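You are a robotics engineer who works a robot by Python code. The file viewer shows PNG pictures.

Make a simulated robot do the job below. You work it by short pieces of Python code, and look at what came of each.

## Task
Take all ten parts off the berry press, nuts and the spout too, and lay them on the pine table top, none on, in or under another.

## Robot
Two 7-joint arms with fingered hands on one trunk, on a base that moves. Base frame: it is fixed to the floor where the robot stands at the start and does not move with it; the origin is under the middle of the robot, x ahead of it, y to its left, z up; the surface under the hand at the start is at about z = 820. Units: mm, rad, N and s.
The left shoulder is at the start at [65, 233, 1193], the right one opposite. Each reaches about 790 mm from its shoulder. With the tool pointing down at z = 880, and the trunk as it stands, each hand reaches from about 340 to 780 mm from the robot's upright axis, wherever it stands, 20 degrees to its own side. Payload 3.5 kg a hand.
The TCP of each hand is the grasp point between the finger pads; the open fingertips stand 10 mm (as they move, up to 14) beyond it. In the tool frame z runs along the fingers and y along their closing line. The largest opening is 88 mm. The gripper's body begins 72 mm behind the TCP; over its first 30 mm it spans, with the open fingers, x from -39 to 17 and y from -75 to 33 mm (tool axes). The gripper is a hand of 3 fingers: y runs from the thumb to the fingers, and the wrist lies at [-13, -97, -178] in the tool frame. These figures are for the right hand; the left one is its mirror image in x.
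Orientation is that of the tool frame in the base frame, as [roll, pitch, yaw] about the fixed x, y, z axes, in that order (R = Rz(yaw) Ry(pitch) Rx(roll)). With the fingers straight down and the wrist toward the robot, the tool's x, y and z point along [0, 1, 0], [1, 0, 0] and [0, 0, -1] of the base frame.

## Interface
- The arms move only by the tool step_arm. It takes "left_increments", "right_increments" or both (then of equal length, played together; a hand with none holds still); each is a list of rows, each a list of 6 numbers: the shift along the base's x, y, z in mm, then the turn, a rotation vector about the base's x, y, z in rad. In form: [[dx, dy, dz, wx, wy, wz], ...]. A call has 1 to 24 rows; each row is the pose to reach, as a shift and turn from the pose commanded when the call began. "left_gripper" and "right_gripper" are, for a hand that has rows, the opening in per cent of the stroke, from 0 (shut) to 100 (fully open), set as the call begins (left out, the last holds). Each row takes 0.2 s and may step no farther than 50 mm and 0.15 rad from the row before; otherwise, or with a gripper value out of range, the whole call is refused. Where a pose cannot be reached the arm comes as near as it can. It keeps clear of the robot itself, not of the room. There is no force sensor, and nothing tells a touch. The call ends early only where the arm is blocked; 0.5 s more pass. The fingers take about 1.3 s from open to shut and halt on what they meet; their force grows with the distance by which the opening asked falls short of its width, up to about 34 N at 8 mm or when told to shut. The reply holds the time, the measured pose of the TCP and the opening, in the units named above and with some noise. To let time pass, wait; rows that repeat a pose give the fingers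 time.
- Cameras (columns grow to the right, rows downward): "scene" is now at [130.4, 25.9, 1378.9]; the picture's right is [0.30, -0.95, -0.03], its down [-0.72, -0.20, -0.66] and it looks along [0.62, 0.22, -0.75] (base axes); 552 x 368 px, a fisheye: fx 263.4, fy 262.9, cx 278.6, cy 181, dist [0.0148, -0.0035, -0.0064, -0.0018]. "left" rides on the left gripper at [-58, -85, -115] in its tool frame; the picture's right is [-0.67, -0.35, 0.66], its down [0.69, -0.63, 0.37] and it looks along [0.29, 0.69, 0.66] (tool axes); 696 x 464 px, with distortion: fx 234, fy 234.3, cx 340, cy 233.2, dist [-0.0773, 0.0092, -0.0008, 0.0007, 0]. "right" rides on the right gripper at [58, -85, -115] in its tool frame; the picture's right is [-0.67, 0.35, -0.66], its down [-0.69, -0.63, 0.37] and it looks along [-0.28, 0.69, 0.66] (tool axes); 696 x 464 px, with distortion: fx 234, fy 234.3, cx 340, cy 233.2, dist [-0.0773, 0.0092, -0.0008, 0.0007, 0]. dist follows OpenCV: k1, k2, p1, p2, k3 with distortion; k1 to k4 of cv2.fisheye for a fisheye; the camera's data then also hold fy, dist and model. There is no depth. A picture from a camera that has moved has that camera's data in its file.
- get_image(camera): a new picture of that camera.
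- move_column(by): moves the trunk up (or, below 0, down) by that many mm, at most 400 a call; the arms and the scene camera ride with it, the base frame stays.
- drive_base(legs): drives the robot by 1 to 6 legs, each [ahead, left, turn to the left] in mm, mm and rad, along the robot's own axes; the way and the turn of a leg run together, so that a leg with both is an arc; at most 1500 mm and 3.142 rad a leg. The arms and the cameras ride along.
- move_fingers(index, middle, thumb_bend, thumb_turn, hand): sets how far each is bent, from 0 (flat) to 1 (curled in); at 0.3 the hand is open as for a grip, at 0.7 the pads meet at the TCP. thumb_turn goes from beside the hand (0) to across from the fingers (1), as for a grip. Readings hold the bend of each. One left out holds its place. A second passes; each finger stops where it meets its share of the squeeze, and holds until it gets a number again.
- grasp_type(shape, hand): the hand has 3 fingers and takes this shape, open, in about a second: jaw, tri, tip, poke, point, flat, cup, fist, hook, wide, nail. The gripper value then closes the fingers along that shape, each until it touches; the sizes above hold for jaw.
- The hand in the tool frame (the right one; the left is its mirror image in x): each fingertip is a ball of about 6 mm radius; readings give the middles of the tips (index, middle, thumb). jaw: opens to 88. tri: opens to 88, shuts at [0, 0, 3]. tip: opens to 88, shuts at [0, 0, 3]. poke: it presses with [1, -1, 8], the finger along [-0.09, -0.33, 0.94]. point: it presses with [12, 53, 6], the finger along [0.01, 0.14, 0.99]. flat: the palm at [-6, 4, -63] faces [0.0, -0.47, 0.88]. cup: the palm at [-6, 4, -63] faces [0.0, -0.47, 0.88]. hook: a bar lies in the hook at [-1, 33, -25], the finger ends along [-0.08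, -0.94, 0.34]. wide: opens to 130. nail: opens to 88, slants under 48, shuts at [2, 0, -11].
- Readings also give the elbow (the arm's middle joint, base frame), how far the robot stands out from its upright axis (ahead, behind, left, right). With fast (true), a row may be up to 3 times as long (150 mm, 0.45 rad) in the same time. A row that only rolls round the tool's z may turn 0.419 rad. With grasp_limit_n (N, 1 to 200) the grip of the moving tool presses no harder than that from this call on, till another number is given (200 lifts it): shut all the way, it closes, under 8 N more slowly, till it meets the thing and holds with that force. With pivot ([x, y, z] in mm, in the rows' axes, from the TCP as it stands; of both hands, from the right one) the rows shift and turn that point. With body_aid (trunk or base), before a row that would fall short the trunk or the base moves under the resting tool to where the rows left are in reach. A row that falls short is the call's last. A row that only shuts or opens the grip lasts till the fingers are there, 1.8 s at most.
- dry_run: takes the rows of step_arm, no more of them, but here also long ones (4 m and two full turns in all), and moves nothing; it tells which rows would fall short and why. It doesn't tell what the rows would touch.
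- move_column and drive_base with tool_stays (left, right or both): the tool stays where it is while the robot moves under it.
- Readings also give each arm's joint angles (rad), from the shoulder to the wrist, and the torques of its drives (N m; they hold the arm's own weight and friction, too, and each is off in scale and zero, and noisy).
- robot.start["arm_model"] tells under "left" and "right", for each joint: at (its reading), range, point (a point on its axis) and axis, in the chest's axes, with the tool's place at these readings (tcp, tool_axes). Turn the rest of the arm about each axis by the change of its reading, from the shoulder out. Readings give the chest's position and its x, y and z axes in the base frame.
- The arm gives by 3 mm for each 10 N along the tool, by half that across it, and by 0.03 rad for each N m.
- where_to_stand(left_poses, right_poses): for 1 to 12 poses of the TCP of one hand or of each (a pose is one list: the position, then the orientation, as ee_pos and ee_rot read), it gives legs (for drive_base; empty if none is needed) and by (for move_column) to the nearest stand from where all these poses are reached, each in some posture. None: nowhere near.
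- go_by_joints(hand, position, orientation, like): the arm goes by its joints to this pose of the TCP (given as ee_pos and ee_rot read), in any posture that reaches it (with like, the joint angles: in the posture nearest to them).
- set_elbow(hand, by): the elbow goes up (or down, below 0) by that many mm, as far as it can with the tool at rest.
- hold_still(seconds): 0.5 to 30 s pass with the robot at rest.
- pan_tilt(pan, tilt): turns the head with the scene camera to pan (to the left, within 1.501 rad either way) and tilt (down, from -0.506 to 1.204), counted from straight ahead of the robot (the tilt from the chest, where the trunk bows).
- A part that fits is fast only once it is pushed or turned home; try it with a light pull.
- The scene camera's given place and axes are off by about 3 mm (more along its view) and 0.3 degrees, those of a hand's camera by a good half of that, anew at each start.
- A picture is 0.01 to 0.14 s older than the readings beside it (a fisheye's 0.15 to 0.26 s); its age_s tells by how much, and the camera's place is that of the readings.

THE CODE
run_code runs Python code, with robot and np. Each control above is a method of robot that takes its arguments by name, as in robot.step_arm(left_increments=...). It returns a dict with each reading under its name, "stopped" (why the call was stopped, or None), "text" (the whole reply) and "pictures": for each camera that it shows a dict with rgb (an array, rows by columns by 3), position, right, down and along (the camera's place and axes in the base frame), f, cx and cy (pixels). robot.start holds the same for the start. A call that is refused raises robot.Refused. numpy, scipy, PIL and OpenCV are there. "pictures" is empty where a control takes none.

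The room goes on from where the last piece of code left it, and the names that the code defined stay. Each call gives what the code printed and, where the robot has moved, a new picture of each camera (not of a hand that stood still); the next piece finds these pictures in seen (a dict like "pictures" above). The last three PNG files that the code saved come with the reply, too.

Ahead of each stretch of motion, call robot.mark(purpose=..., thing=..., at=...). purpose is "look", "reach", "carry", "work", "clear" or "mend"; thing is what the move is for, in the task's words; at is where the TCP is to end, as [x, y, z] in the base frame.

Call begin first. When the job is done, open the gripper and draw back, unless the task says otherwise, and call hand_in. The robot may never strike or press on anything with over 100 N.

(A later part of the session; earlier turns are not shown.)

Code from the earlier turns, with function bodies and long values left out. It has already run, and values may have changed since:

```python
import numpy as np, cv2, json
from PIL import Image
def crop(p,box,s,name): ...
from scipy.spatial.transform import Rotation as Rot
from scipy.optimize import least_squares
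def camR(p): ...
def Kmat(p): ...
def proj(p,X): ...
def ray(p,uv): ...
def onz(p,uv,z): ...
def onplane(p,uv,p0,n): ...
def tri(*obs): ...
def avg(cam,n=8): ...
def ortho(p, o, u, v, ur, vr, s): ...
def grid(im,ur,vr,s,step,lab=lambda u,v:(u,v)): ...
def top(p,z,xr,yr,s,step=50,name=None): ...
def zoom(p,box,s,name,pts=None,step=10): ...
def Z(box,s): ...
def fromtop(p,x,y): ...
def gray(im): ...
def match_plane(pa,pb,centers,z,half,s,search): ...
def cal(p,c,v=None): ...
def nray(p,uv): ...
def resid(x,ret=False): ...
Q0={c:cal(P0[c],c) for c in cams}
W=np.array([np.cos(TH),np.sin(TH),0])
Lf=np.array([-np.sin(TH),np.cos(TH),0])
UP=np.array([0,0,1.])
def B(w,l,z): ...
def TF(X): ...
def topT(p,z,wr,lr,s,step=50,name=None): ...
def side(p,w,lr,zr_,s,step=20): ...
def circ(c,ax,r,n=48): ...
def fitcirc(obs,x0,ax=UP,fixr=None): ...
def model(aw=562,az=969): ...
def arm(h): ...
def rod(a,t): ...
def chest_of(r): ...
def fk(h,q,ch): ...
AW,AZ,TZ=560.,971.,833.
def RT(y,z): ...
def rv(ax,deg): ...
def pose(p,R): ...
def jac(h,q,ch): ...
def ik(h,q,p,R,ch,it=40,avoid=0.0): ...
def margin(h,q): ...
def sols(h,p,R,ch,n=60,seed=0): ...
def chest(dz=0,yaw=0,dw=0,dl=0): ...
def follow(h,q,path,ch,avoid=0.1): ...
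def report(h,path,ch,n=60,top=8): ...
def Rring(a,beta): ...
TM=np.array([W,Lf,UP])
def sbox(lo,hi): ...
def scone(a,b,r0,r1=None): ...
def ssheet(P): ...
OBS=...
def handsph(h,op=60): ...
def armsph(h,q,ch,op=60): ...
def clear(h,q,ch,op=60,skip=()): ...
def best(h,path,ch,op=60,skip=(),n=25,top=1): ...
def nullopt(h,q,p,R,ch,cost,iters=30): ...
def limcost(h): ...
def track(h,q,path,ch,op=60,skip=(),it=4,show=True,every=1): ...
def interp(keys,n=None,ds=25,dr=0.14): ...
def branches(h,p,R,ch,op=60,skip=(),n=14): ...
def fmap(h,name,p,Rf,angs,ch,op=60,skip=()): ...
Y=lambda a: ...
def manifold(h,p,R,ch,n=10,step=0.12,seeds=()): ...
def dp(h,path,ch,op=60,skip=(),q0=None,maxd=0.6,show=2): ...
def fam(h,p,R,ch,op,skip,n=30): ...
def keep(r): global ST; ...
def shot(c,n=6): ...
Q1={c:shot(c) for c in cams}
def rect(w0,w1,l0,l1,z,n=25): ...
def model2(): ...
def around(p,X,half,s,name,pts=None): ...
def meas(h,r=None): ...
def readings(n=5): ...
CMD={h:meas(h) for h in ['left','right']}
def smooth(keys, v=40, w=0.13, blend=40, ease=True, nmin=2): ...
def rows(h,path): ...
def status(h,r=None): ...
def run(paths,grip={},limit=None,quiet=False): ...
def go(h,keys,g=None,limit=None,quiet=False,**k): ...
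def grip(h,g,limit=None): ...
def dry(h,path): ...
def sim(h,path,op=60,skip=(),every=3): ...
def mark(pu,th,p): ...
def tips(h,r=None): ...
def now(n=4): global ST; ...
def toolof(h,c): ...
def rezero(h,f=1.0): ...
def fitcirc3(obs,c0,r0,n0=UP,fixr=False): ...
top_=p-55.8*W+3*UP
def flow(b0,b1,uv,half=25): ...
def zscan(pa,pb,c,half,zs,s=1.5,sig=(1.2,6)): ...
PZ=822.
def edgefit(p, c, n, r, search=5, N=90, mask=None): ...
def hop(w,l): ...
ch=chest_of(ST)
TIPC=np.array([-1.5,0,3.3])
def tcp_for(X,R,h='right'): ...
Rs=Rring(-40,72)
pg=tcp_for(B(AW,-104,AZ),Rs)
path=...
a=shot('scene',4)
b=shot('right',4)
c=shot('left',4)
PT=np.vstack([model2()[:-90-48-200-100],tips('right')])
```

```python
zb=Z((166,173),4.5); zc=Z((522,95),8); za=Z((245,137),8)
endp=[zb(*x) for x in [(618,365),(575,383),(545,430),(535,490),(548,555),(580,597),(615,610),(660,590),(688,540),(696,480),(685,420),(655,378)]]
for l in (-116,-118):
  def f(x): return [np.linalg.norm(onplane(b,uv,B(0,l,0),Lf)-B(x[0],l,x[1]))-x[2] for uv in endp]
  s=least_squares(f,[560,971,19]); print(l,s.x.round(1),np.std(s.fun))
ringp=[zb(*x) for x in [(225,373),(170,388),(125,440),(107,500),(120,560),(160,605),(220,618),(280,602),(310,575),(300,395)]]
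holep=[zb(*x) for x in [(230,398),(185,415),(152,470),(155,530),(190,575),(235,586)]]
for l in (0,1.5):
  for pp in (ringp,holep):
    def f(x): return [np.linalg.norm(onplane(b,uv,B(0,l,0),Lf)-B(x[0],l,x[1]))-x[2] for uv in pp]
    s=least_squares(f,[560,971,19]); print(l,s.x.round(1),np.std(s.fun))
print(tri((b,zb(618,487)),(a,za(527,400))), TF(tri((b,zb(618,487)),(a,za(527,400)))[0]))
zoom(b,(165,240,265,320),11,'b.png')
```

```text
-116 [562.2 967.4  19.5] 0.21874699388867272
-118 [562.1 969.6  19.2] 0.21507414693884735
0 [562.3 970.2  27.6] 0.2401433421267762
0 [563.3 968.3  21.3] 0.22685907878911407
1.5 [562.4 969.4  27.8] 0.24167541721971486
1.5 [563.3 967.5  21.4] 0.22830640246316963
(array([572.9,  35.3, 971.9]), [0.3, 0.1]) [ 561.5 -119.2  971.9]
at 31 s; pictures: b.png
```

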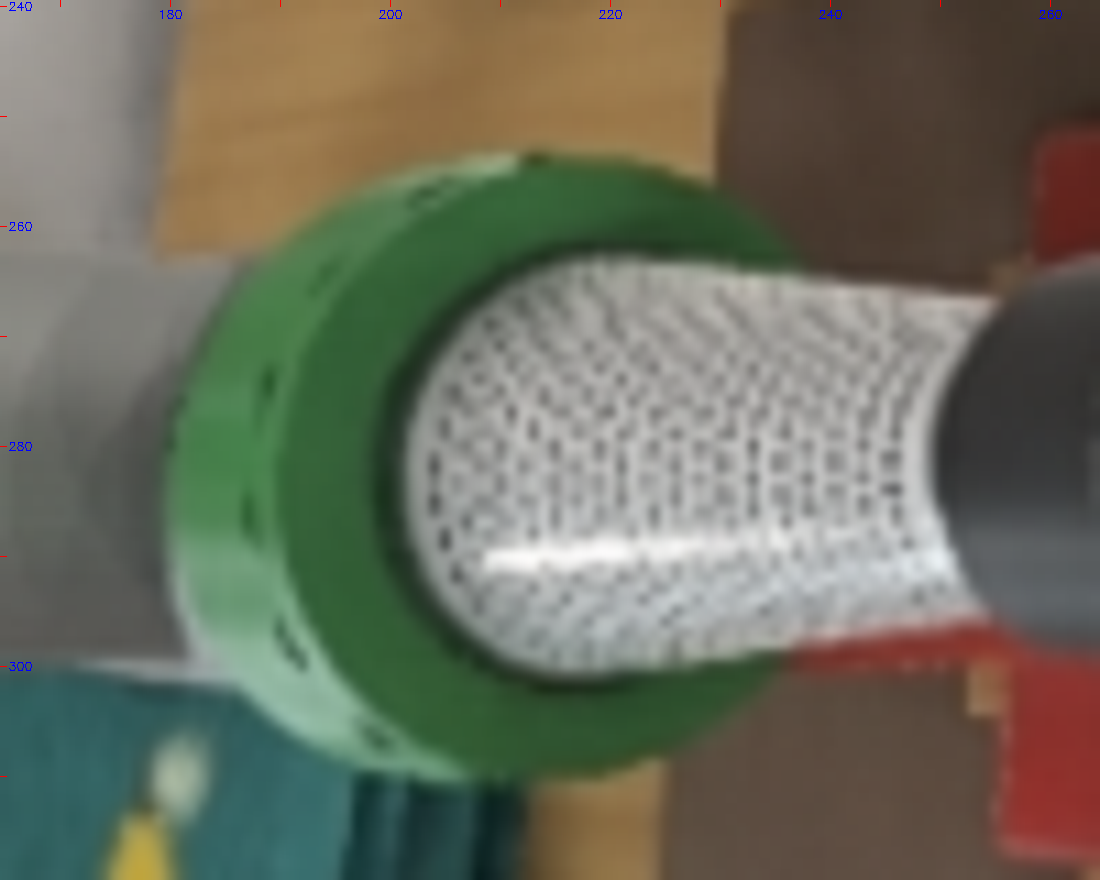

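```python
AW,AZ=561.5,970.5
rezero('right',0.7)
pg=tcp_for(B(AW,-106,AZ),Rs)
go('right',[(pg,Rs)],v=14)
r=grip('right',0,limit=20); print(r['right_fingertips'],[TF(t) for t in tips('right')],r['right_joint torques'])
a0=shot('scene',4); b0=shot('right',4); c0=shot('left',4)
mark('work','spout',pg-5*Lf)
r=go('right',[(pg-5*Lf,Rs)],v=2.5); print(r['right_fingertips'],r['right_joint torques'])
a=shot('scene',4); b=shot('right',4); c=shot('left',4)
def pair(p0,p1,X,half,s,name,pts=None,vert=False):
    ims=[]
    for p in (p0,p1):
        u,v=proj(p,[X])[0]; hx,hy=(half,half) if np.isscalar(half) else half
        ims.append(zoom(p,(int(u-hx),int(v-hy),int(u-hx)+2*hx,int(v-hy)+2*hy),s,None,pts))
    Image.fromarray((np.vstack if vert else np.hstack)(ims)).save(name)
PT=model(AW,AZ)
pair(b0,b,B(560,-70,971),(90,55),5,'b.png',PT,True); pair(c0,c,B(560,-60,971),(55,50),5,'c.png',PT); pair(a0,a,B(560,-20,950),(80,35),7,'a.png',PT,True)
```

```text
right t 32.4 at [ 562.7 -106.9  971.4] off [-0.4  1.8 -1. ] rot off [-0.1 -0.2  0.1] grip 53.0 q [ 1.03  1.03 -1.05  1.86 -1.73  0.65 -1.62] elbow [ 335. -506. 1101.] chest z 1173.9
right t 33.9 at [ 562.5 -106.7  971.2] off [-0.5  1.9 -1.2] rot off [-0.1 -0.2  0.1] grip 28.6 q [ 1.03  1.03 -1.06  1.87 -1.74  0.65 -1.61] elbow [ 335. -506. 1101.] chest z 1173.9
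[[4.2, 15.1, 3.7], [-10.0, 19.1, 4.3], [0.3, -26.8, 3.5]] [array([ 576. , -101.9,  963.7]), array([ 570.3, -105.8,  950.6]), array([ 541.4, -103.3,  987.7])] [11.49, 5.34, 7.09, 2.3, 0.11, -0.48, -0.1]
right t 35.2 at [ 563.6 -111.3  971.4] off [ 0.5  2.4 -1. ] rot off [-0.1 -0.2  0.1] grip 25.5 q [ 1.02  1.04 -1.05  1.86 -1.72  0.65 -1.64] elbow [ 337. -509. 1099.] chest z 1173.9
[[5.5, 14.3, 3.4], [-8.9, 17.7, 2.6], [0.4, -23.4, 1.5]] [11.67, 4.66, 6.65, 1.46, -0.04, -0.36, -0.1]
at 35 s; pictures: scene, right, b.png, c.png, a.png
```

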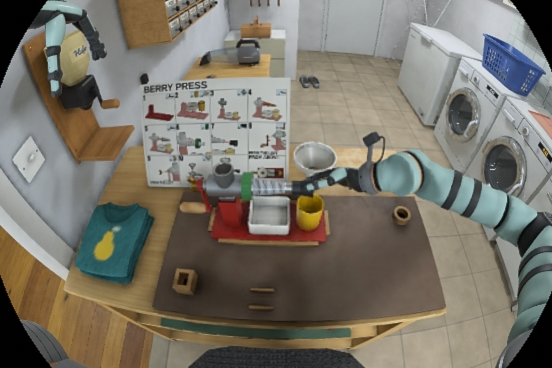

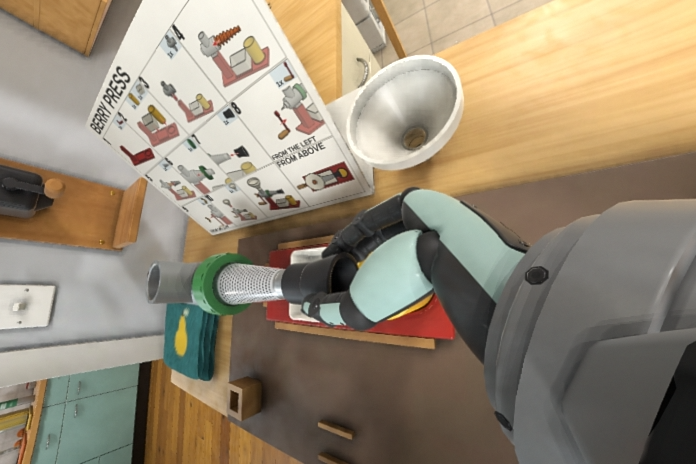

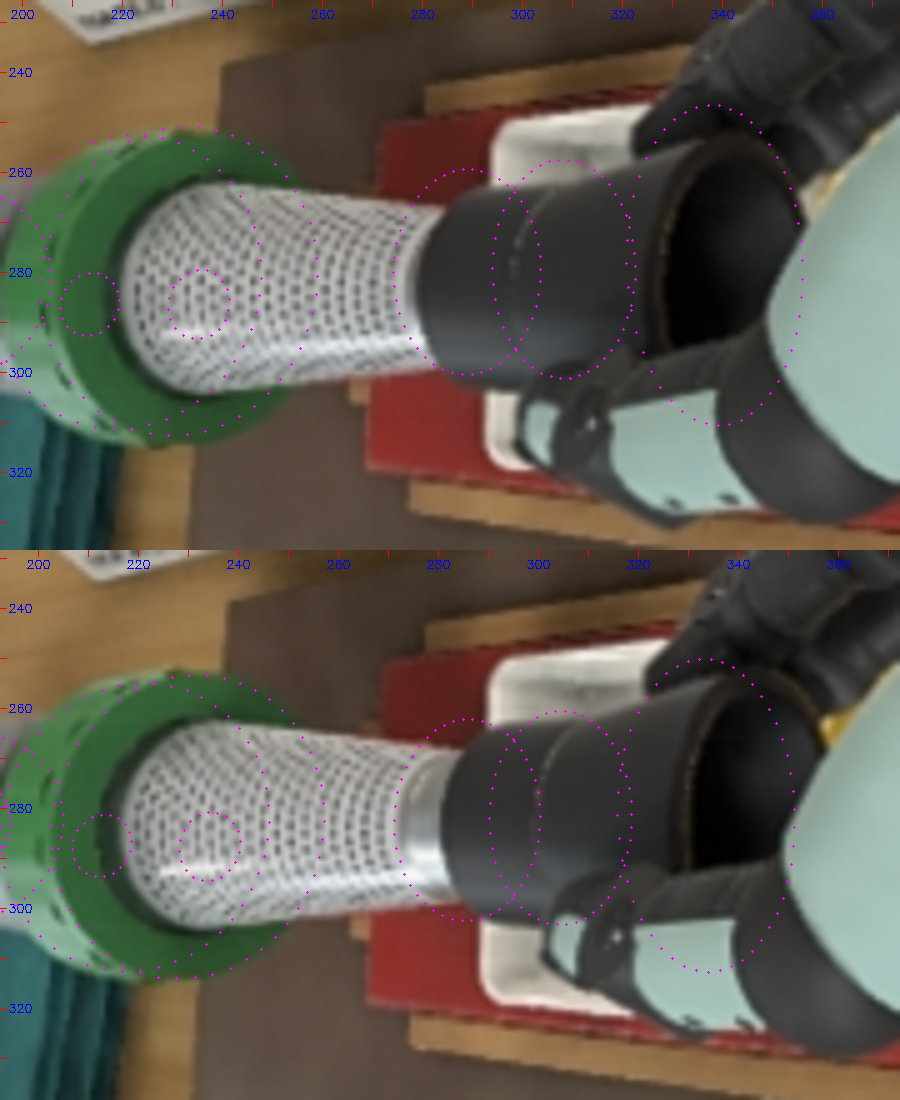

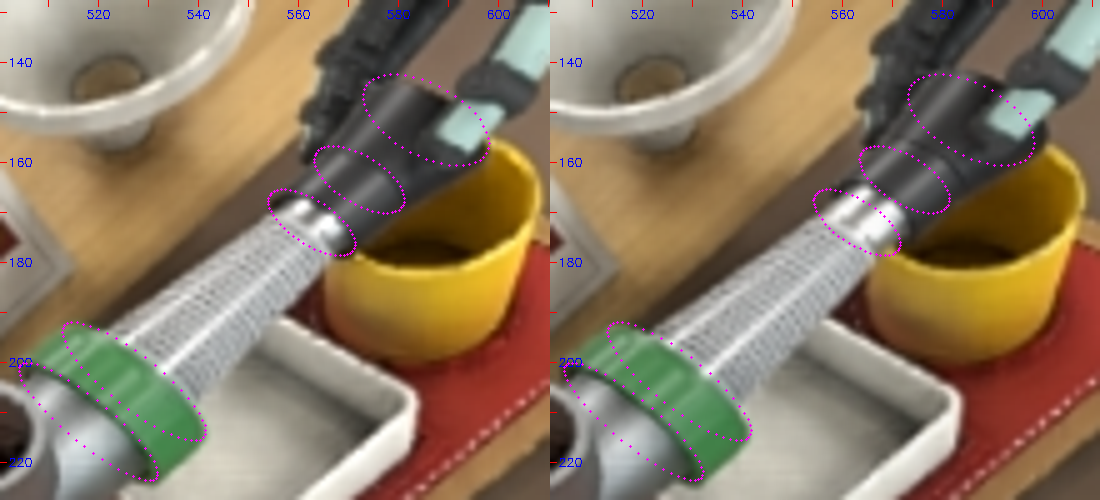

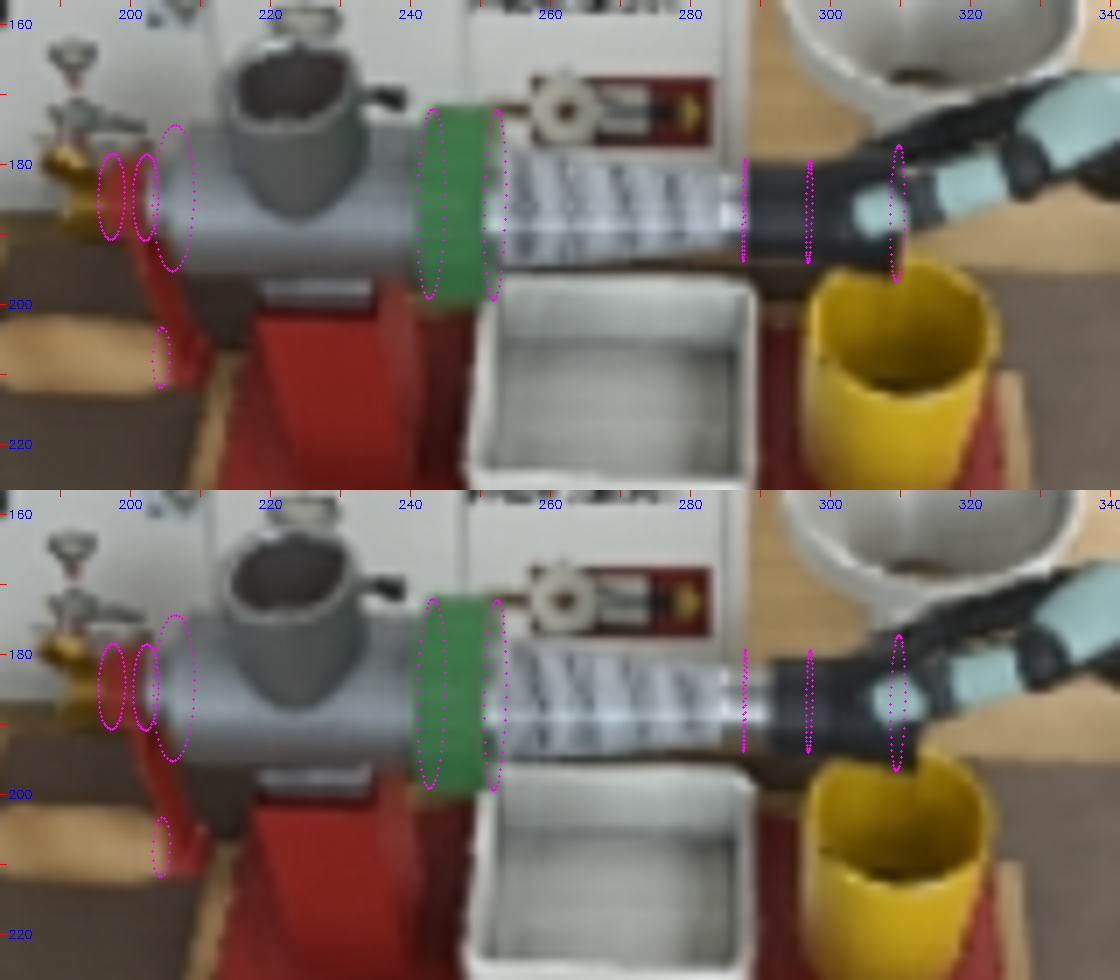

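```python
r=go('right',[(pg-48*Lf,Rs)],v=12); print(r['right_fingertips'],r['right_joint torques'])
a=shot('scene',4); b=shot('right',4); c=shot('left',4)
Zb=around(b,B(560,-110,971),(100,70),5.5,'b.png')
Zc=around(c,B(560,-120,971),(55,50),9,'c.png')
Za=around(a,B(560,-110,971),(60,35),9,'a.png')
```

```text
right t 36.7 at [ 562.9 -154.6  971.5] off [-0.2  2.1 -0.9] rot off [-0.1 -0.2  0.1] grip 25.3 q [ 0.95  1.13 -0.98  1.86 -1.55  0.67 -1.84] elbow [ 312. -532. 1109.] chest z 1173.9
[[5.5, 14.3, 3.4], [-8.9, 17.7, 2.6], [-0.3, -23.4, 2.3]] [10.43, 6.21, 6.66, 1.67, 0.1, -0.32, -0.06]
b.png box (180, 211, 380, 351) scale 5.5
c.png box (532, 100, 642, 200) scale 9
a.png box (245, 152, 365, 222) scale 9
at 37 s; pictures: scene, right, b.png, c.png, a.png
```

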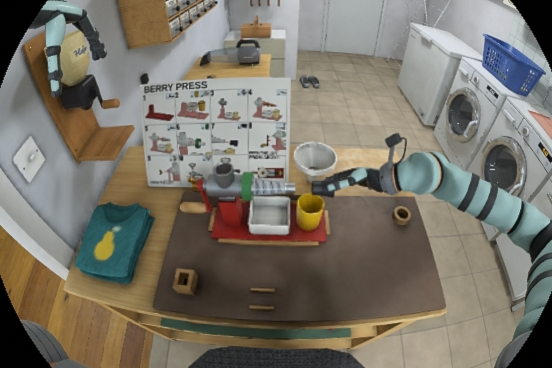

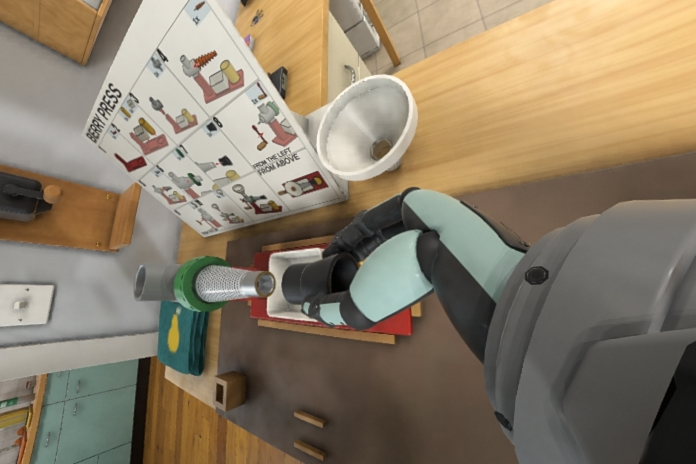

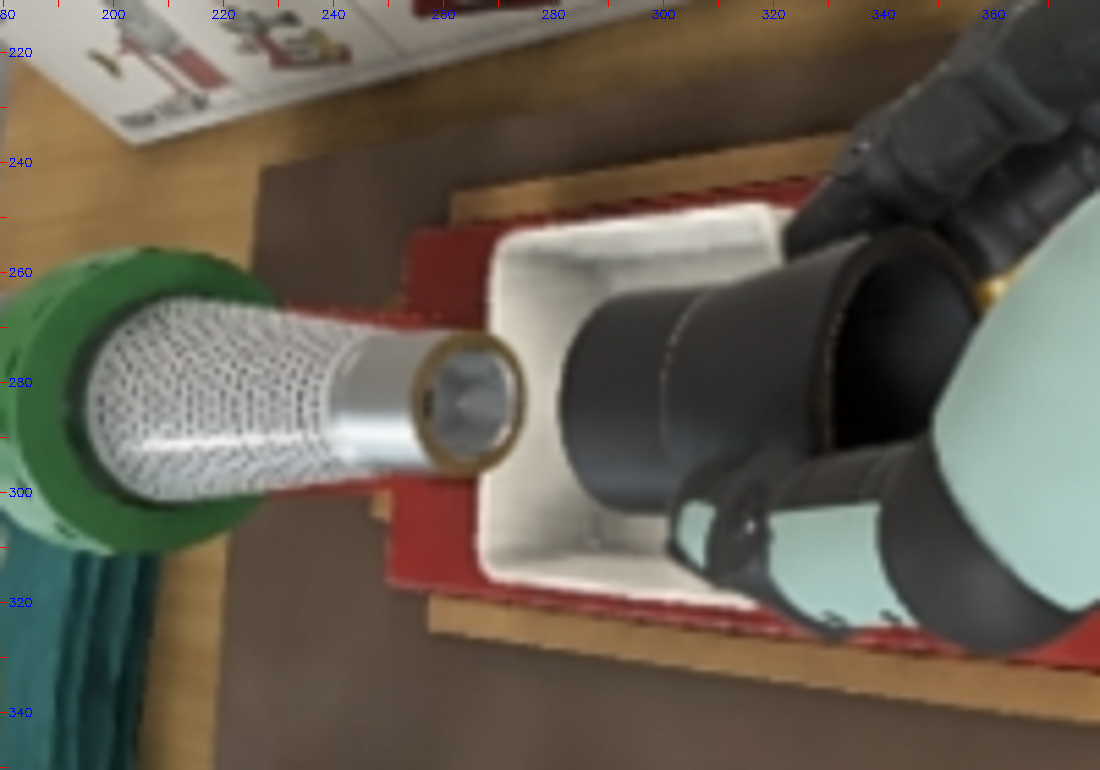

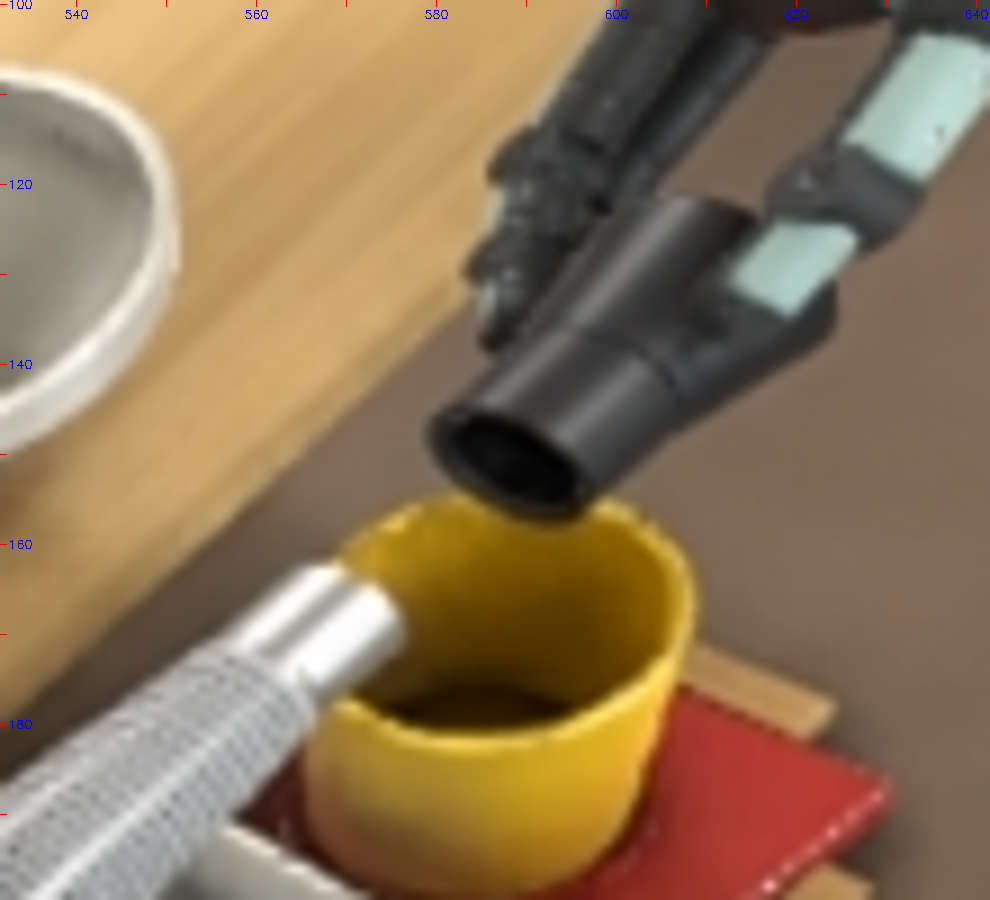

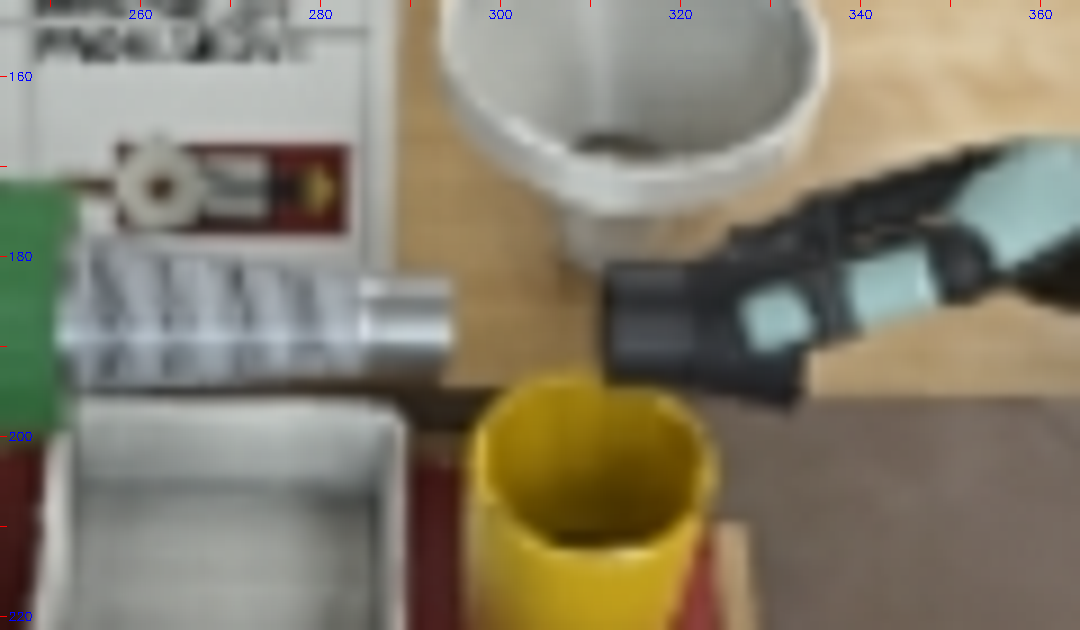

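```python
def fitrev(obs,c0,n0,extra=None):
    # obs: (picture, s along axis, radius, pixel list); solves axis point and direction
    n0=np.array(n0,float); e1=np.cross(n0,[.3,.5,.8]); e1/=np.linalg.norm(e1); e2=np.cross(n0,e1)
    def un(x): n=n0+x[3]*e1+x[4]*e2; return n/np.linalg.norm(n)
    def f(x):
        n=un(x); r=[]
        for p,s,rad,uvs in obs:
            C=proj(p,circ(x[:3]+s*n,n,rad,720))
            for uv in uvs:
                d=np.linalg.norm(C-uv,axis=1); i=d.argmin(); t=C[(i+1)%720]-C[i-1]; t/=np.linalg.norm(t); v=np.array(uv)-C[i]; r.append(t[0]*v[1]-t[1]*v[0])
        return r
    s=least_squares(f,np.r_[c0,0,0],x_scale=[1,1,1,.02,.02],loss='soft_l1'); return s.x[:3],un(s.x),np.std(s.fun)
ob=[(b,0,15,[Zb(*x) for x in [(625,294),(585,320),(561,385),(568,450),(600,497),(640,513)]]),
(b,19,15,[Zb(*x) for x in [(710,292),(680,325),(664,385),(672,445)]]),
(b,45,19.3,[Zb(*x) for x in [(905,228),(860,250),(825,310),(812,385),(950,245),(980,290)]]),
(c,0,15,[Zc(*x) for x in [(428,430),(455,403),(510,415),(570,455),(590,495),(555,522),(490,505),(440,465)]]),
(c,45,19.3,[Zc(*x) for x in [(660,198),(700,197),(750,212),(832,290),(833,325)]])]
sc_,sn,e=fitrev(ob,B(561,-121,970),-Lf); print(TF(sc_),TM@sn,e)
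p,R=meas('right'); print('tool frame',R.T@(sc_-p),R.T@sn)
sc2,sn2,e=fitrev(ob[:3],B(561,-121,970),-Lf); print(TF(sc2),TM@sn2,e)
PT=np.vstack([circ(sc_+s*sn,sn,r_) for s,r_ in [(0,15),(19,15),(45,19.3)]])
around(a,B(560,-130,971),(40,25),9,'a.png',PT);around(b,B(560,-130,971),(70,50),5.5,'b.png',PT)
print('neck end',TF(tri((b,Zb(468,402)),(a,Za(450,327)))[0]))
```

```text
[ 559.  -122.4  965.6] [-0.00591038 -0.99947632  0.03181438] 0.6241107013981222
tool frame [ 3.37734448  0.83337018 32.79374392] [-0.2914687  -0.02559021 -0.95623801]
[ 558.6 -123.7  966.6] [-0.00559534 -0.99895322  0.04540004] 0.22135278747903453
a.png box (275, 162, 355, 212) scale 9
b.png box (229, 230, 369, 330) scale 5.5
neck end [559.1 -87.2 968.2]
at 37 s; pictures: a.png, b.png
```

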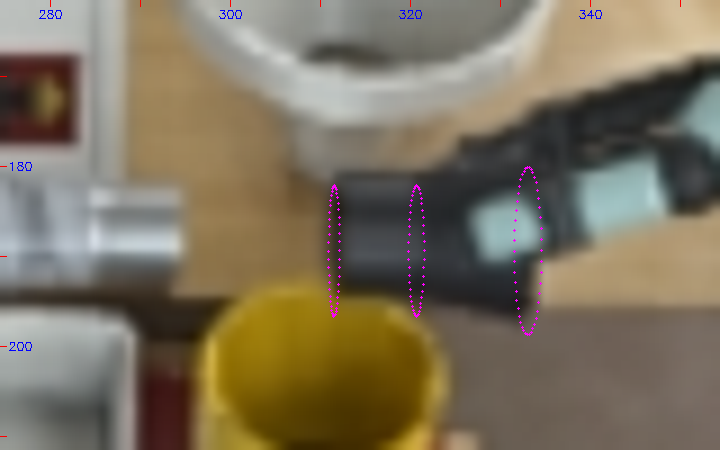

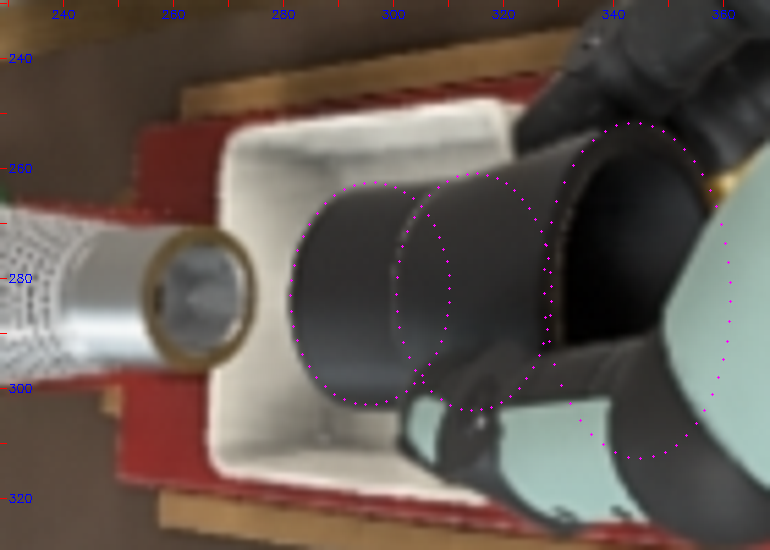

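```python
def align(R,n_tool,target=UP):
    n=R@n_tool; n=n/np.linalg.norm(n); ax=np.cross(n,target); s=np.linalg.norm(ax)
    return Rot.from_rotvec(ax/max(s,1e-9)*np.arctan2(s,n@target)).as_matrix()@R
nt=np.array([-0.30,-0.015,-0.954]); bt=np.array([2.5,0,32.5])
Rp=align(Y(-15),nt); pp=B(695,-392,PZ)-Rp@bt; print(TF(pp))
rezero('right',0.6)
path=smooth([CMD['right'],(B(590,-240,985),Rring(-32,50)),(pp+UP*70,Rp),(pp+UP*8,Rp)],v=35,blend=50)
sim('right',path,30,('spout',),3); dry('right',path)
```

```text
[ 697.4 -385.   853.7]
[ 567. -168.  974.] [ 0.97  1.14 -0.98  1.81 -1.51  0.74 -1.97] m0.70  [ 314. -531. 1112.] [(33, 'cup', 5), (69, 'hopper', 7)]
[ 593. -243.  982.] [ 1.14  1.21 -1.05  1.64 -1.53  1.06 -2.42] m0.59  [ 322. -533. 1154.] [(92, 'hopper', 6), (103, 'cup', 0)]
[ 626. -288.  964.] [ 1.32  1.19 -1.23  1.56 -1.83  1.18 -2.44] m0.56  [ 342. -517. 1182.] [(91, 'hopper', 0), (111, 'table', 5)]
[ 659. -333.  946.] [ 1.46  1.12 -1.42  1.49 -2.15  1.26 -2.43] m0.58  [ 363. -495. 1198.] [(100, 'ringholder', 10), (100, 'table', 5)]
[ 691. -377.  925.] [ 1.54  1.02 -1.63  1.4  -2.46  1.3  -2.38] m0.40  [ 384. -467. 1201.] [(86, 'table', 10), (93, 'ringholder', 10)]
[ 697. -385.  862.] [ 1.46  0.91 -1.71  1.29 -2.56  1.2  -2.26] m0.31  [ 396. -449. 1168.] [(29, 'table', 0), (66, 'hopper', 20)]
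least (29, 'table', 0)
every row is in reach
right
at 37 s; pictures: scene
```

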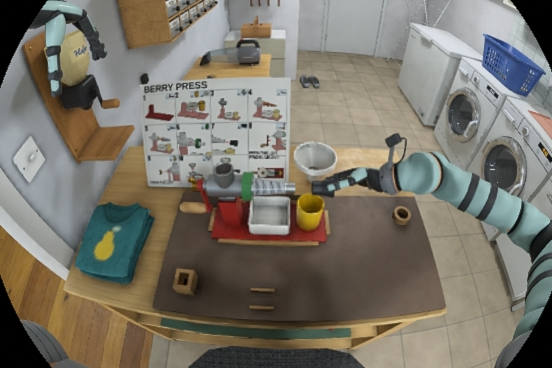

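```python
bS=b
mark('carry','spout',pp)
r=run({'right':path}); print(r['right_fingertips'],r['right_joint torques'])
b=shot('right',4)
zs=np.arange(814,831,1); print(zs)
print(zscan(b,bS,(740,-310),(50,40),zs,2,(1.2,6)))
print(zscan(b,Q1['left'],(740,-310),(50,40),zs,2,(1.5,6)))
print(zscan(b,Q0['left'],(740,-310),(50,40),zs,2,(1.5,6)))
topT(b,PZ,(620,870),(-460,-200),3.5,20,'a.png')
p,R=meas('right'); PT=np.vstack([circ(p+R@(bt+s*nt),R@nt,r_) for s,r_ in [(0,15),(19,15),(45,19.3)]])
around(b,p,(70,50),5.5,'b.png',PT)
```

```text
right t 40.5 at [ 698.9 -384.1  862.1] off [1.5 0.9 0.4] rot off [ 0.1 -0.1  0.1] grip 24.7 q [ 1.42  0.93 -1.63  1.31 -2.61  1.25 -2.3 ] elbow [ 395. -459. 1162.] chest z 1173.9
[[5.5, 14.3, 3.4], [-9.4, 18.2, 2.4], [-0.3, -23.4, 2.3]] [13.72, 5.74, 5.93, -0.77, -0.31, -0.04, -0.04]
[814 815 816 817 818 819 820 821 822 823 824 825 826 827 828 829 830]
[0.35 0.36 0.39 0.41 0.43 0.45 0.47 0.49 0.51 0.52 0.54 0.56 0.58 0.61
 0.66 0.68 0.69]
[0.76 0.76 0.75 0.74 0.72 0.7  0.69 0.67 0.64 0.62 0.59 0.55 0.5  0.46
 0.4  0.36 0.33]
[0.71 0.7  0.7  0.68 0.66 0.64 0.63 0.61 0.59 0.57 0.54 0.5  0.46 0.42
 0.38 0.35 0.33]
b.png box (258, 223, 398, 323) scale 5.5
at 41 s; pictures: scene, right, a.png, b.png
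```

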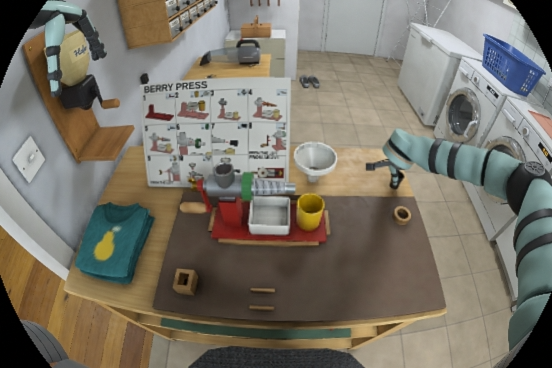

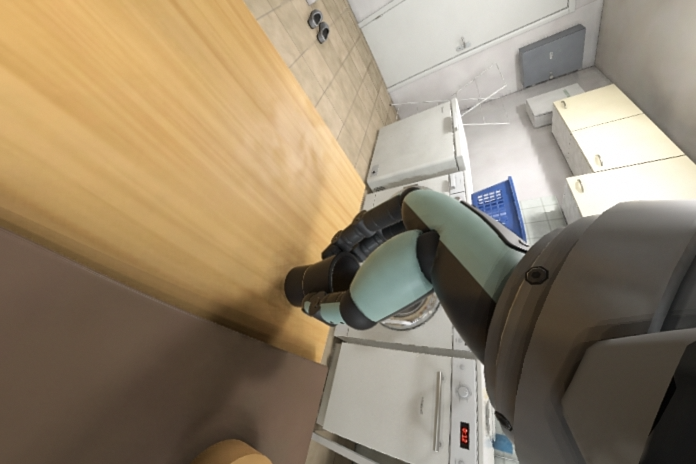

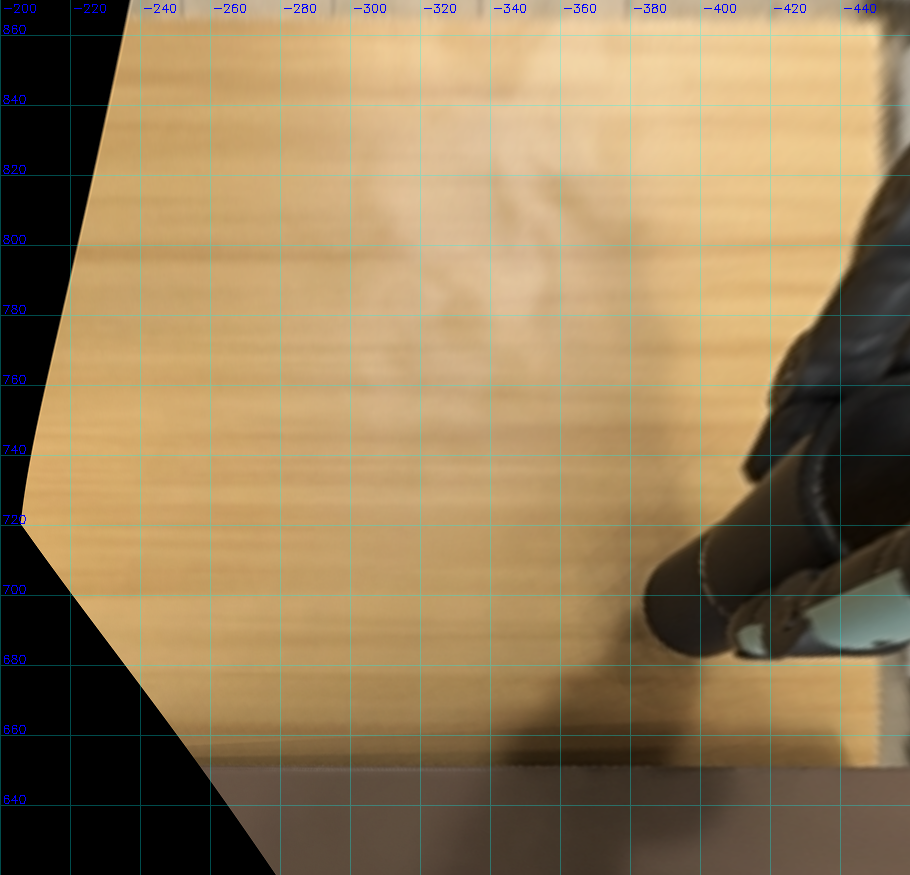

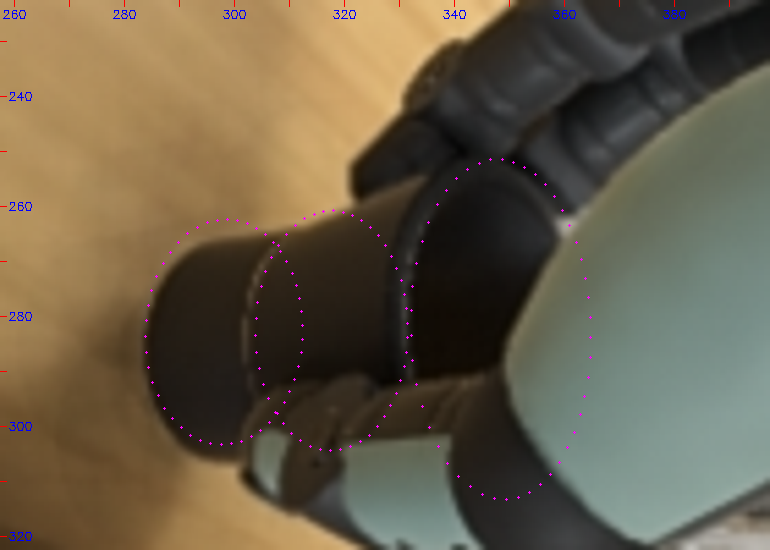

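```python
Zb=Z((258,223),5.5)
ob=[(b,0,15,[Zb(*x) for x in [(205,240),(168,265),(145,330),(152,395),(185,445),(225,461)]]),
(b,19,15,[Zb(*x) for x in [(283,238),(256,280),(245,340),(250,390)]]),
(b,45,19.3,[Zb(*x) for x in [(480,160),(440,175),(408,235),(395,310),(398,370),(530,182),(560,225)]])]
sc2,sn2,e=fitrev(ob,p+R@bt,UP); print(TF(sc2),TM@sn2,e)
nt2=R.T@sn2; nt2=(0.7*nt2+0.3*nt); bt2=R.T@(sc2-p); print(nt2,bt2)
Rp=align(Rp,nt2); pp=B(696,-392,PZ-2.5)-Rp@np.array([2.5,-1.5,32.5])
r=go('right',[(pp,Rp)],v=4,w=0.03); print(r['right_fingertips'],r['right_joint torques'])
b1=shot('right',4)
Image.fromarray(np.hstack([zoom(b,(258,233,378,323),4.5,None),zoom(b1,(258,233,378,323),4.5,None)])).save('b.png')
```

```text
[ 694.9 -392.5  829.8] [0.02302483 0.05207745 0.99837758] 0.32550389632923216
[-0.26028747 -0.00810721 -0.96516183] [ 0.91002703 -1.29557063 33.5180807 ]
right t 42.0 at [ 698.1 -386.6  851.6] off [-1.1  0.   0.1] rot off [ 0.  -0.2  0.2] grip 25.2 q [ 1.39  0.93 -1.61  1.3  -2.6   1.19 -2.27] elbow [ 391. -461. 1152.] chest z 1173.9
[[5.5, 14.3, 3.4], [-9.4, 18.2, 2.4], [-0.3, -23.4, 2.3]] [13.92, 4.86, 5.62, -0.63, -0.26, -0.1, -0.02]
at 42 s; pictures: scene, right, b.png
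```

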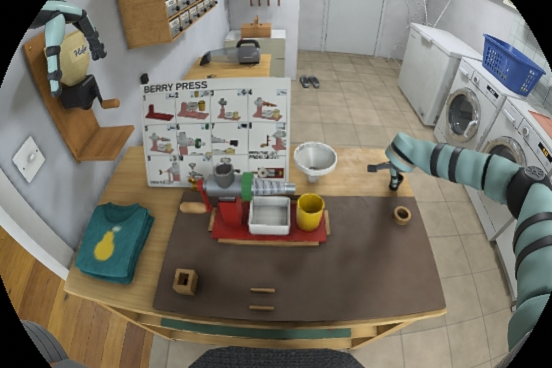

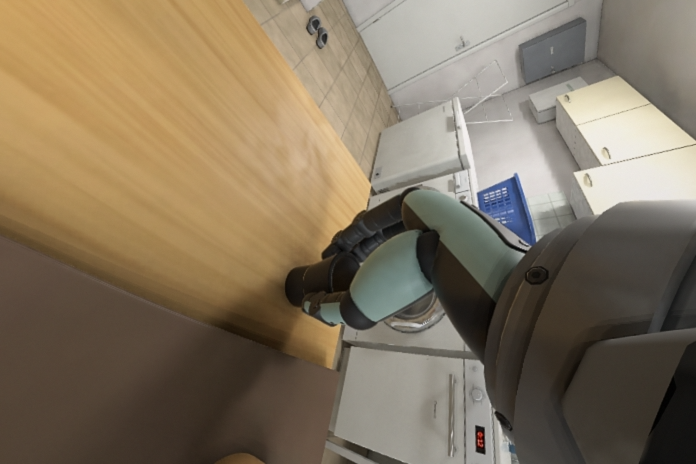

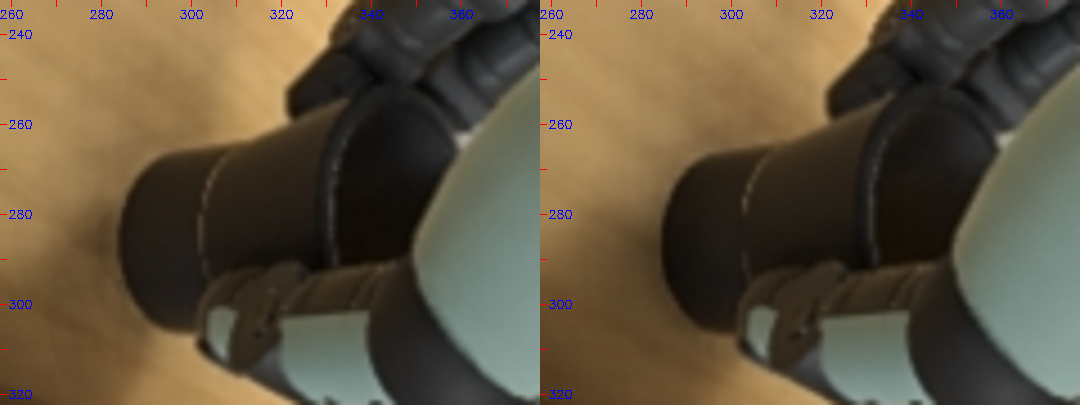

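```python
def prof(p,z,l0=-345,l1=-285,w0=700,w1=885):
    im=ortho(p,[0,0,z],-Lf,W,(-l1,-l0),(w0,w1),4).astype(float); return im.mean(1)
for nm,p_ in [('bS',bS),('b',b),('b1',b1),('Q0l',Q0['left']),('Q1l',Q1['left'])]:
    out=[]
    for z in (812,822):
        pr=prof(p_,z); s=pr[:,0]-pr[:,2]; g=np.gradient(cv2.GaussianBlur(s[:,None],(0,0),3)[:,0]); i=g[560:].argmin()+560; out.append(700+i/4)
    print(nm,TF(p_['position']),out)
import matplotlib; matplotlib.use('Agg'); import matplotlib.pyplot as plt
fig,ax=plt.subplots(3,1,figsize=(11,9))
for k,z in enumerate((814,818,822)):
    for nm,p_ in [('bS',bS),('b',b),('b1',b1),('Q1l',Q1['left'])]:
        s=prof(p_,z,-300,-250,680,860).mean(1); s=s-cv2.GaussianBlur(s[:,None],(0,0),30)[:,0]; ax[k].plot(680+np.arange(len(s))/4,s,label=nm)
    ax[k].set_title(str(z)); ax[k].legend(); ax[k].set_ylim(-10,10)
fig.savefig('a.png')
```

```text
bS [ 555.2 -249.2 1096.9] [np.float64(874.5), np.float64(863.25)]
b [ 639.7 -276.1  956.6] [np.float64(881.75), np.float64(865.0)]
b1 [ 640.5 -281.7  949.4] [np.float64(882.25), np.float64(864.75)]
Q0l [ 352.1  109.3 1407.3] [np.float64(877.0), np.float64(868.25)]
Q1l [ 381.6  137.5 1406.7] [np.float64(876.0), np.float64(868.0)]
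Traceback (most recent call last):
  File "code52", line 9, in <module>
    import matplotlib; matplotlib.use('Agg'); import matplotlib.pyplot as plt
    ^^^^^^^^^^^^^^^^^
ModuleNotFoundError: No module named 'matplotlib'
at 42 s; pictures: none, as the robot has not moved
```

```python
r=go('right',[(pp-3*UP,Rp)],v=4); print(r['right_fingertips'],r['right_joint torques'])
b2=shot('right',4); print(TF(b2['position']-b1['position']),flow(b1,b2,(300,285),18))
Image.fromarray(np.hstack([zoom(b1,(258,233,378,323),4.5,None),zoom(b2,(258,233,378,323),4.5,None)])).save('b.png')
```

```text
right t 43.0 at [ 697.5 -386.3  850.2] off [-1.8  0.3  1.7] rot off [ 0.  -0.2  0.1] grip 24.6 q [ 1.38  0.93 -1.61  1.29 -2.61  1.19 -2.26] elbow [ 388. -456. 1154.] chest z 1174.0
[[5.5, 14.3, 3.4], [-9.2, 18.1, 1.4], [-0.2, -21.6, 2.5]] [11.74, 3.23, 4.62, 0.15, 0.12, -0.12, -0.02]
[-0.4  2.  -0.6] [ 0.7 -0.4]
at 43 s; pictures: scene, b.png
```

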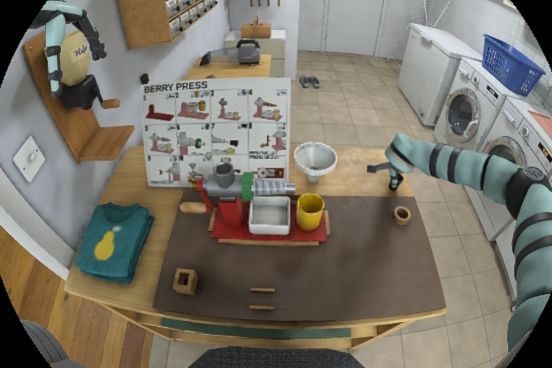

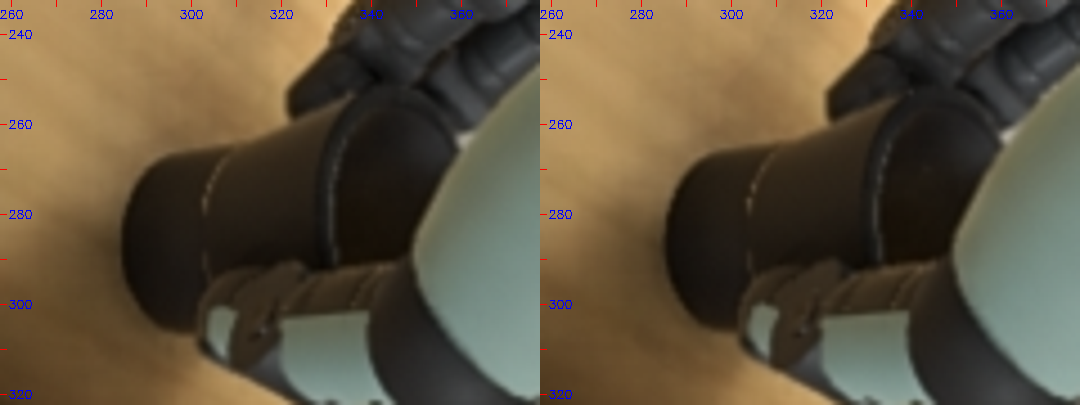

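```python
PZ=819.5
mark('clear','spout',B(640,-350,1040))
grip('right',42)
OBS['spout']=scone([696,-392,PZ],[696,-392,PZ+45],15,20)
OBS['screen']=lambda P:np.minimum(scone([AW,0,AZ],[AW,-66,AZ],20,12)(P),scone([AW,-66,AZ],[AW,-88,AZ],11.7)(P))
ch=chest_of(ST)
up=smooth([CMD['right'],(CMD['right'][0]+UP*45,CMD['right'][1]),(B(640,-350,1040),Y(-15))],v=40)
Q,E=follow('right',np.array(ST['right_joint angles']),up,ch); q0=Q[-1]; print(q0.round(2))
for tgt,Rt in [(B(560,-90,1070),Rring(-45,42)),(B(560,-160,1070),Rring(-45,42)),(B(540,-60,1060),Rring(-55,42))]:
    q1,e=ik('right',np.array([1.5,0.5,-0.95,1.2,2.2,-1.85,2.0]),tgt,Rt,ch); print('target',TF(tgt),q1.round(2),e)
    for t in np.linspace(0,1,9):
        q=q0+(q1-q0)*t; p,R,Ps,As=fk('right',q,ch); print('  ',TF(p).round(),TF(Ps[5]).round(),TF(Ps[3]).round(),clear('right',q,ch,60)[:2])
```

```text
right t 44.5 at [ 698.5 -386.   848.5] off [-0.8  0.6 -0. ] rot off [ 0.  -0.2  0.2] grip 53.3 q [ 1.38  0.92 -1.61  1.29 -2.61  1.19 -2.26] elbow [ 388. -456. 1154.] chest z 1172.3
[ 1.69  1.32 -1.53  1.81 -2.34  1.34 -2.26]
target [ 560.  -90. 1070.] [ 1.32  0.78 -0.8   1.59  2.21 -1.7   2.03] 3.465578742639364e-05
   [ 640. -350. 1040.] [ 543. -337. 1218.] [ 326. -521. 1260.] [(167, 'spout', 5), (176, 'ringholder', 10)]
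   [ 630. -212. 1065.] [ 550. -315. 1220.] [ 342. -510. 1249.] [(130, 'hopper', 5), (144, 'screen', 10)]
   [ 637. -124. 1148.] [ 556. -294. 1222.] [ 355. -500. 1236.] [(150, 'screen', 6), (161, 'sheet', 1)]
   [ 676. -109. 1225.] [ 561. -276. 1224.] [ 368. -488. 1223.] [(174, 'sheet', 1), (185, 'screen', 9)]
   [ 726. -136. 1240.] [ 565. -259. 1225.] [ 379. -477. 1208.] [(172, 'sheet', 0), (231, 'screen', 15)]
   [ 748. -158. 1190.] [ 568. -245. 1227.] [ 388. -466. 1191.] [(138, 'sheet', 0), (178, 'screen', 20)]
   [ 720. -149. 1118.] [ 572. -233. 1227.] [ 396. -454. 1174.] [(102, 'sheet', 0), (176, 'screen', 20)]
   [ 649. -117. 1071.] [ 575. -224. 1227.] [ 401. -442. 1156.] [(101, 'screen', 10), (111, 'sheet', 1)]
   [ 560.  -90. 1070.] [ 579. -218. 1226.] [ 405. -430. 1138.] [(53, 'screen', 5), (92, 'ring', 0)]
target [ 560. -160. 1070.] [ 1.23  0.94 -0.74  1.62  2.31 -1.75  1.92] 9.399355665341494e-07
   [ 640. -350. 1040.] [ 543. -337. 1218.] [ 326. -521. 1260.] [(167, 'spout', 5), (176, 'ringholder', 10)]
   [ 629. -219. 1066.] [ 549. -323. 1220.] [ 337. -515. 1248.] [(133, 'hopper', 5), (149, 'screen', 10)]
   [ 640. -141. 1152.] [ 554. -310. 1223.] [ 347. -509. 1236.] [(161, 'screen', 6), (167, 'sheet', 0)]
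   [ 683. -140. 1230.] [ 559. -300. 1225.] [ 355. -503. 1222.] [(176, 'sheet', 1), (198, 'screen', 9)]
   [ 734. -184. 1242.] [ 563. -292. 1226.] [ 363. -497. 1207.] [(180, 'sheet', 1), (245, 'screen', 15)]
   [ 754. -219. 1186.] [ 567. -286. 1228.] [ 369. -491. 1191.] [(162, 'sheet', 0), (208, 'screen', 20)]
   [ 722. -217. 1110.] [ 571. -284. 1228.] [ 373. -486. 1174.] [(143, 'sheet', 0), (175, 'hopper', 10)]
   [ 648. -187. 1066.] [ 575. -285. 1228.] [ 376. -480. 1157.] [(133, 'screen', 10), (134, 'hopper', 5)]
   [ 560. -160. 1070.] [ 579. -288. 1226.] [ 378. -475. 1139.] [(88, 'screen', 0), (115, 'cup', 5)]
target [ 540.  -60. 1060.] [ 1.34  0.7  -0.85  1.53  2.32 -1.74  2.13] 1.5339370998546307e-06
   [ 640. -350. 1040.] [ 543. -337. 1218.] [ 326. -521. 1260.] [(167, 'spout', 5), (176, 'ringholder', 10)]
   [ 630. -208. 1064.] [ 552. -313. 1219.] [ 344. -508. 1249.] [(128, 'hopper', 5), (141, 'screen', 10)]
   [ 640. -118. 1146.] [ 559. -289. 1219.] [ 360. -495. 1236.] [(146, 'screen', 6), (156, 'sheet', 1)]
   [ 682. -102. 1219.] [ 565. -267. 1219.] [ 374. -482. 1222.] [(167, 'sheet', 1), (180, 'screen', 9)]
   [ 733. -126. 1225.] [ 570. -247. 1218.] [ 386. -467. 1206.] [(156, 'sheet', 0), (215, 'screen', 20)]
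   [ 750. -141. 1167.] [ 574. -229. 1217.] [ 396. -452. 1189.] [(114, 'sheet', 0), (159, 'screen', 20)]
   [ 713. -124. 1094.] [ 578. -213. 1216.] [ 405. -438. 1171.] [(83, 'sheet', 5), (152, 'screen', 10)]
   [ 633.  -88. 1052.] [ 582. -200. 1214.] [ 411. -422. 1153.] [(77, 'screen', 10), (102, 'sheet', 7)]
   [ 540.  -60. 1060.] [ 586. -188. 1210.] [ 415. -406. 1134.] [(36, 'screen', 6), (57, 'ring', 0)]
at 45 s; pictures: scene, right
```

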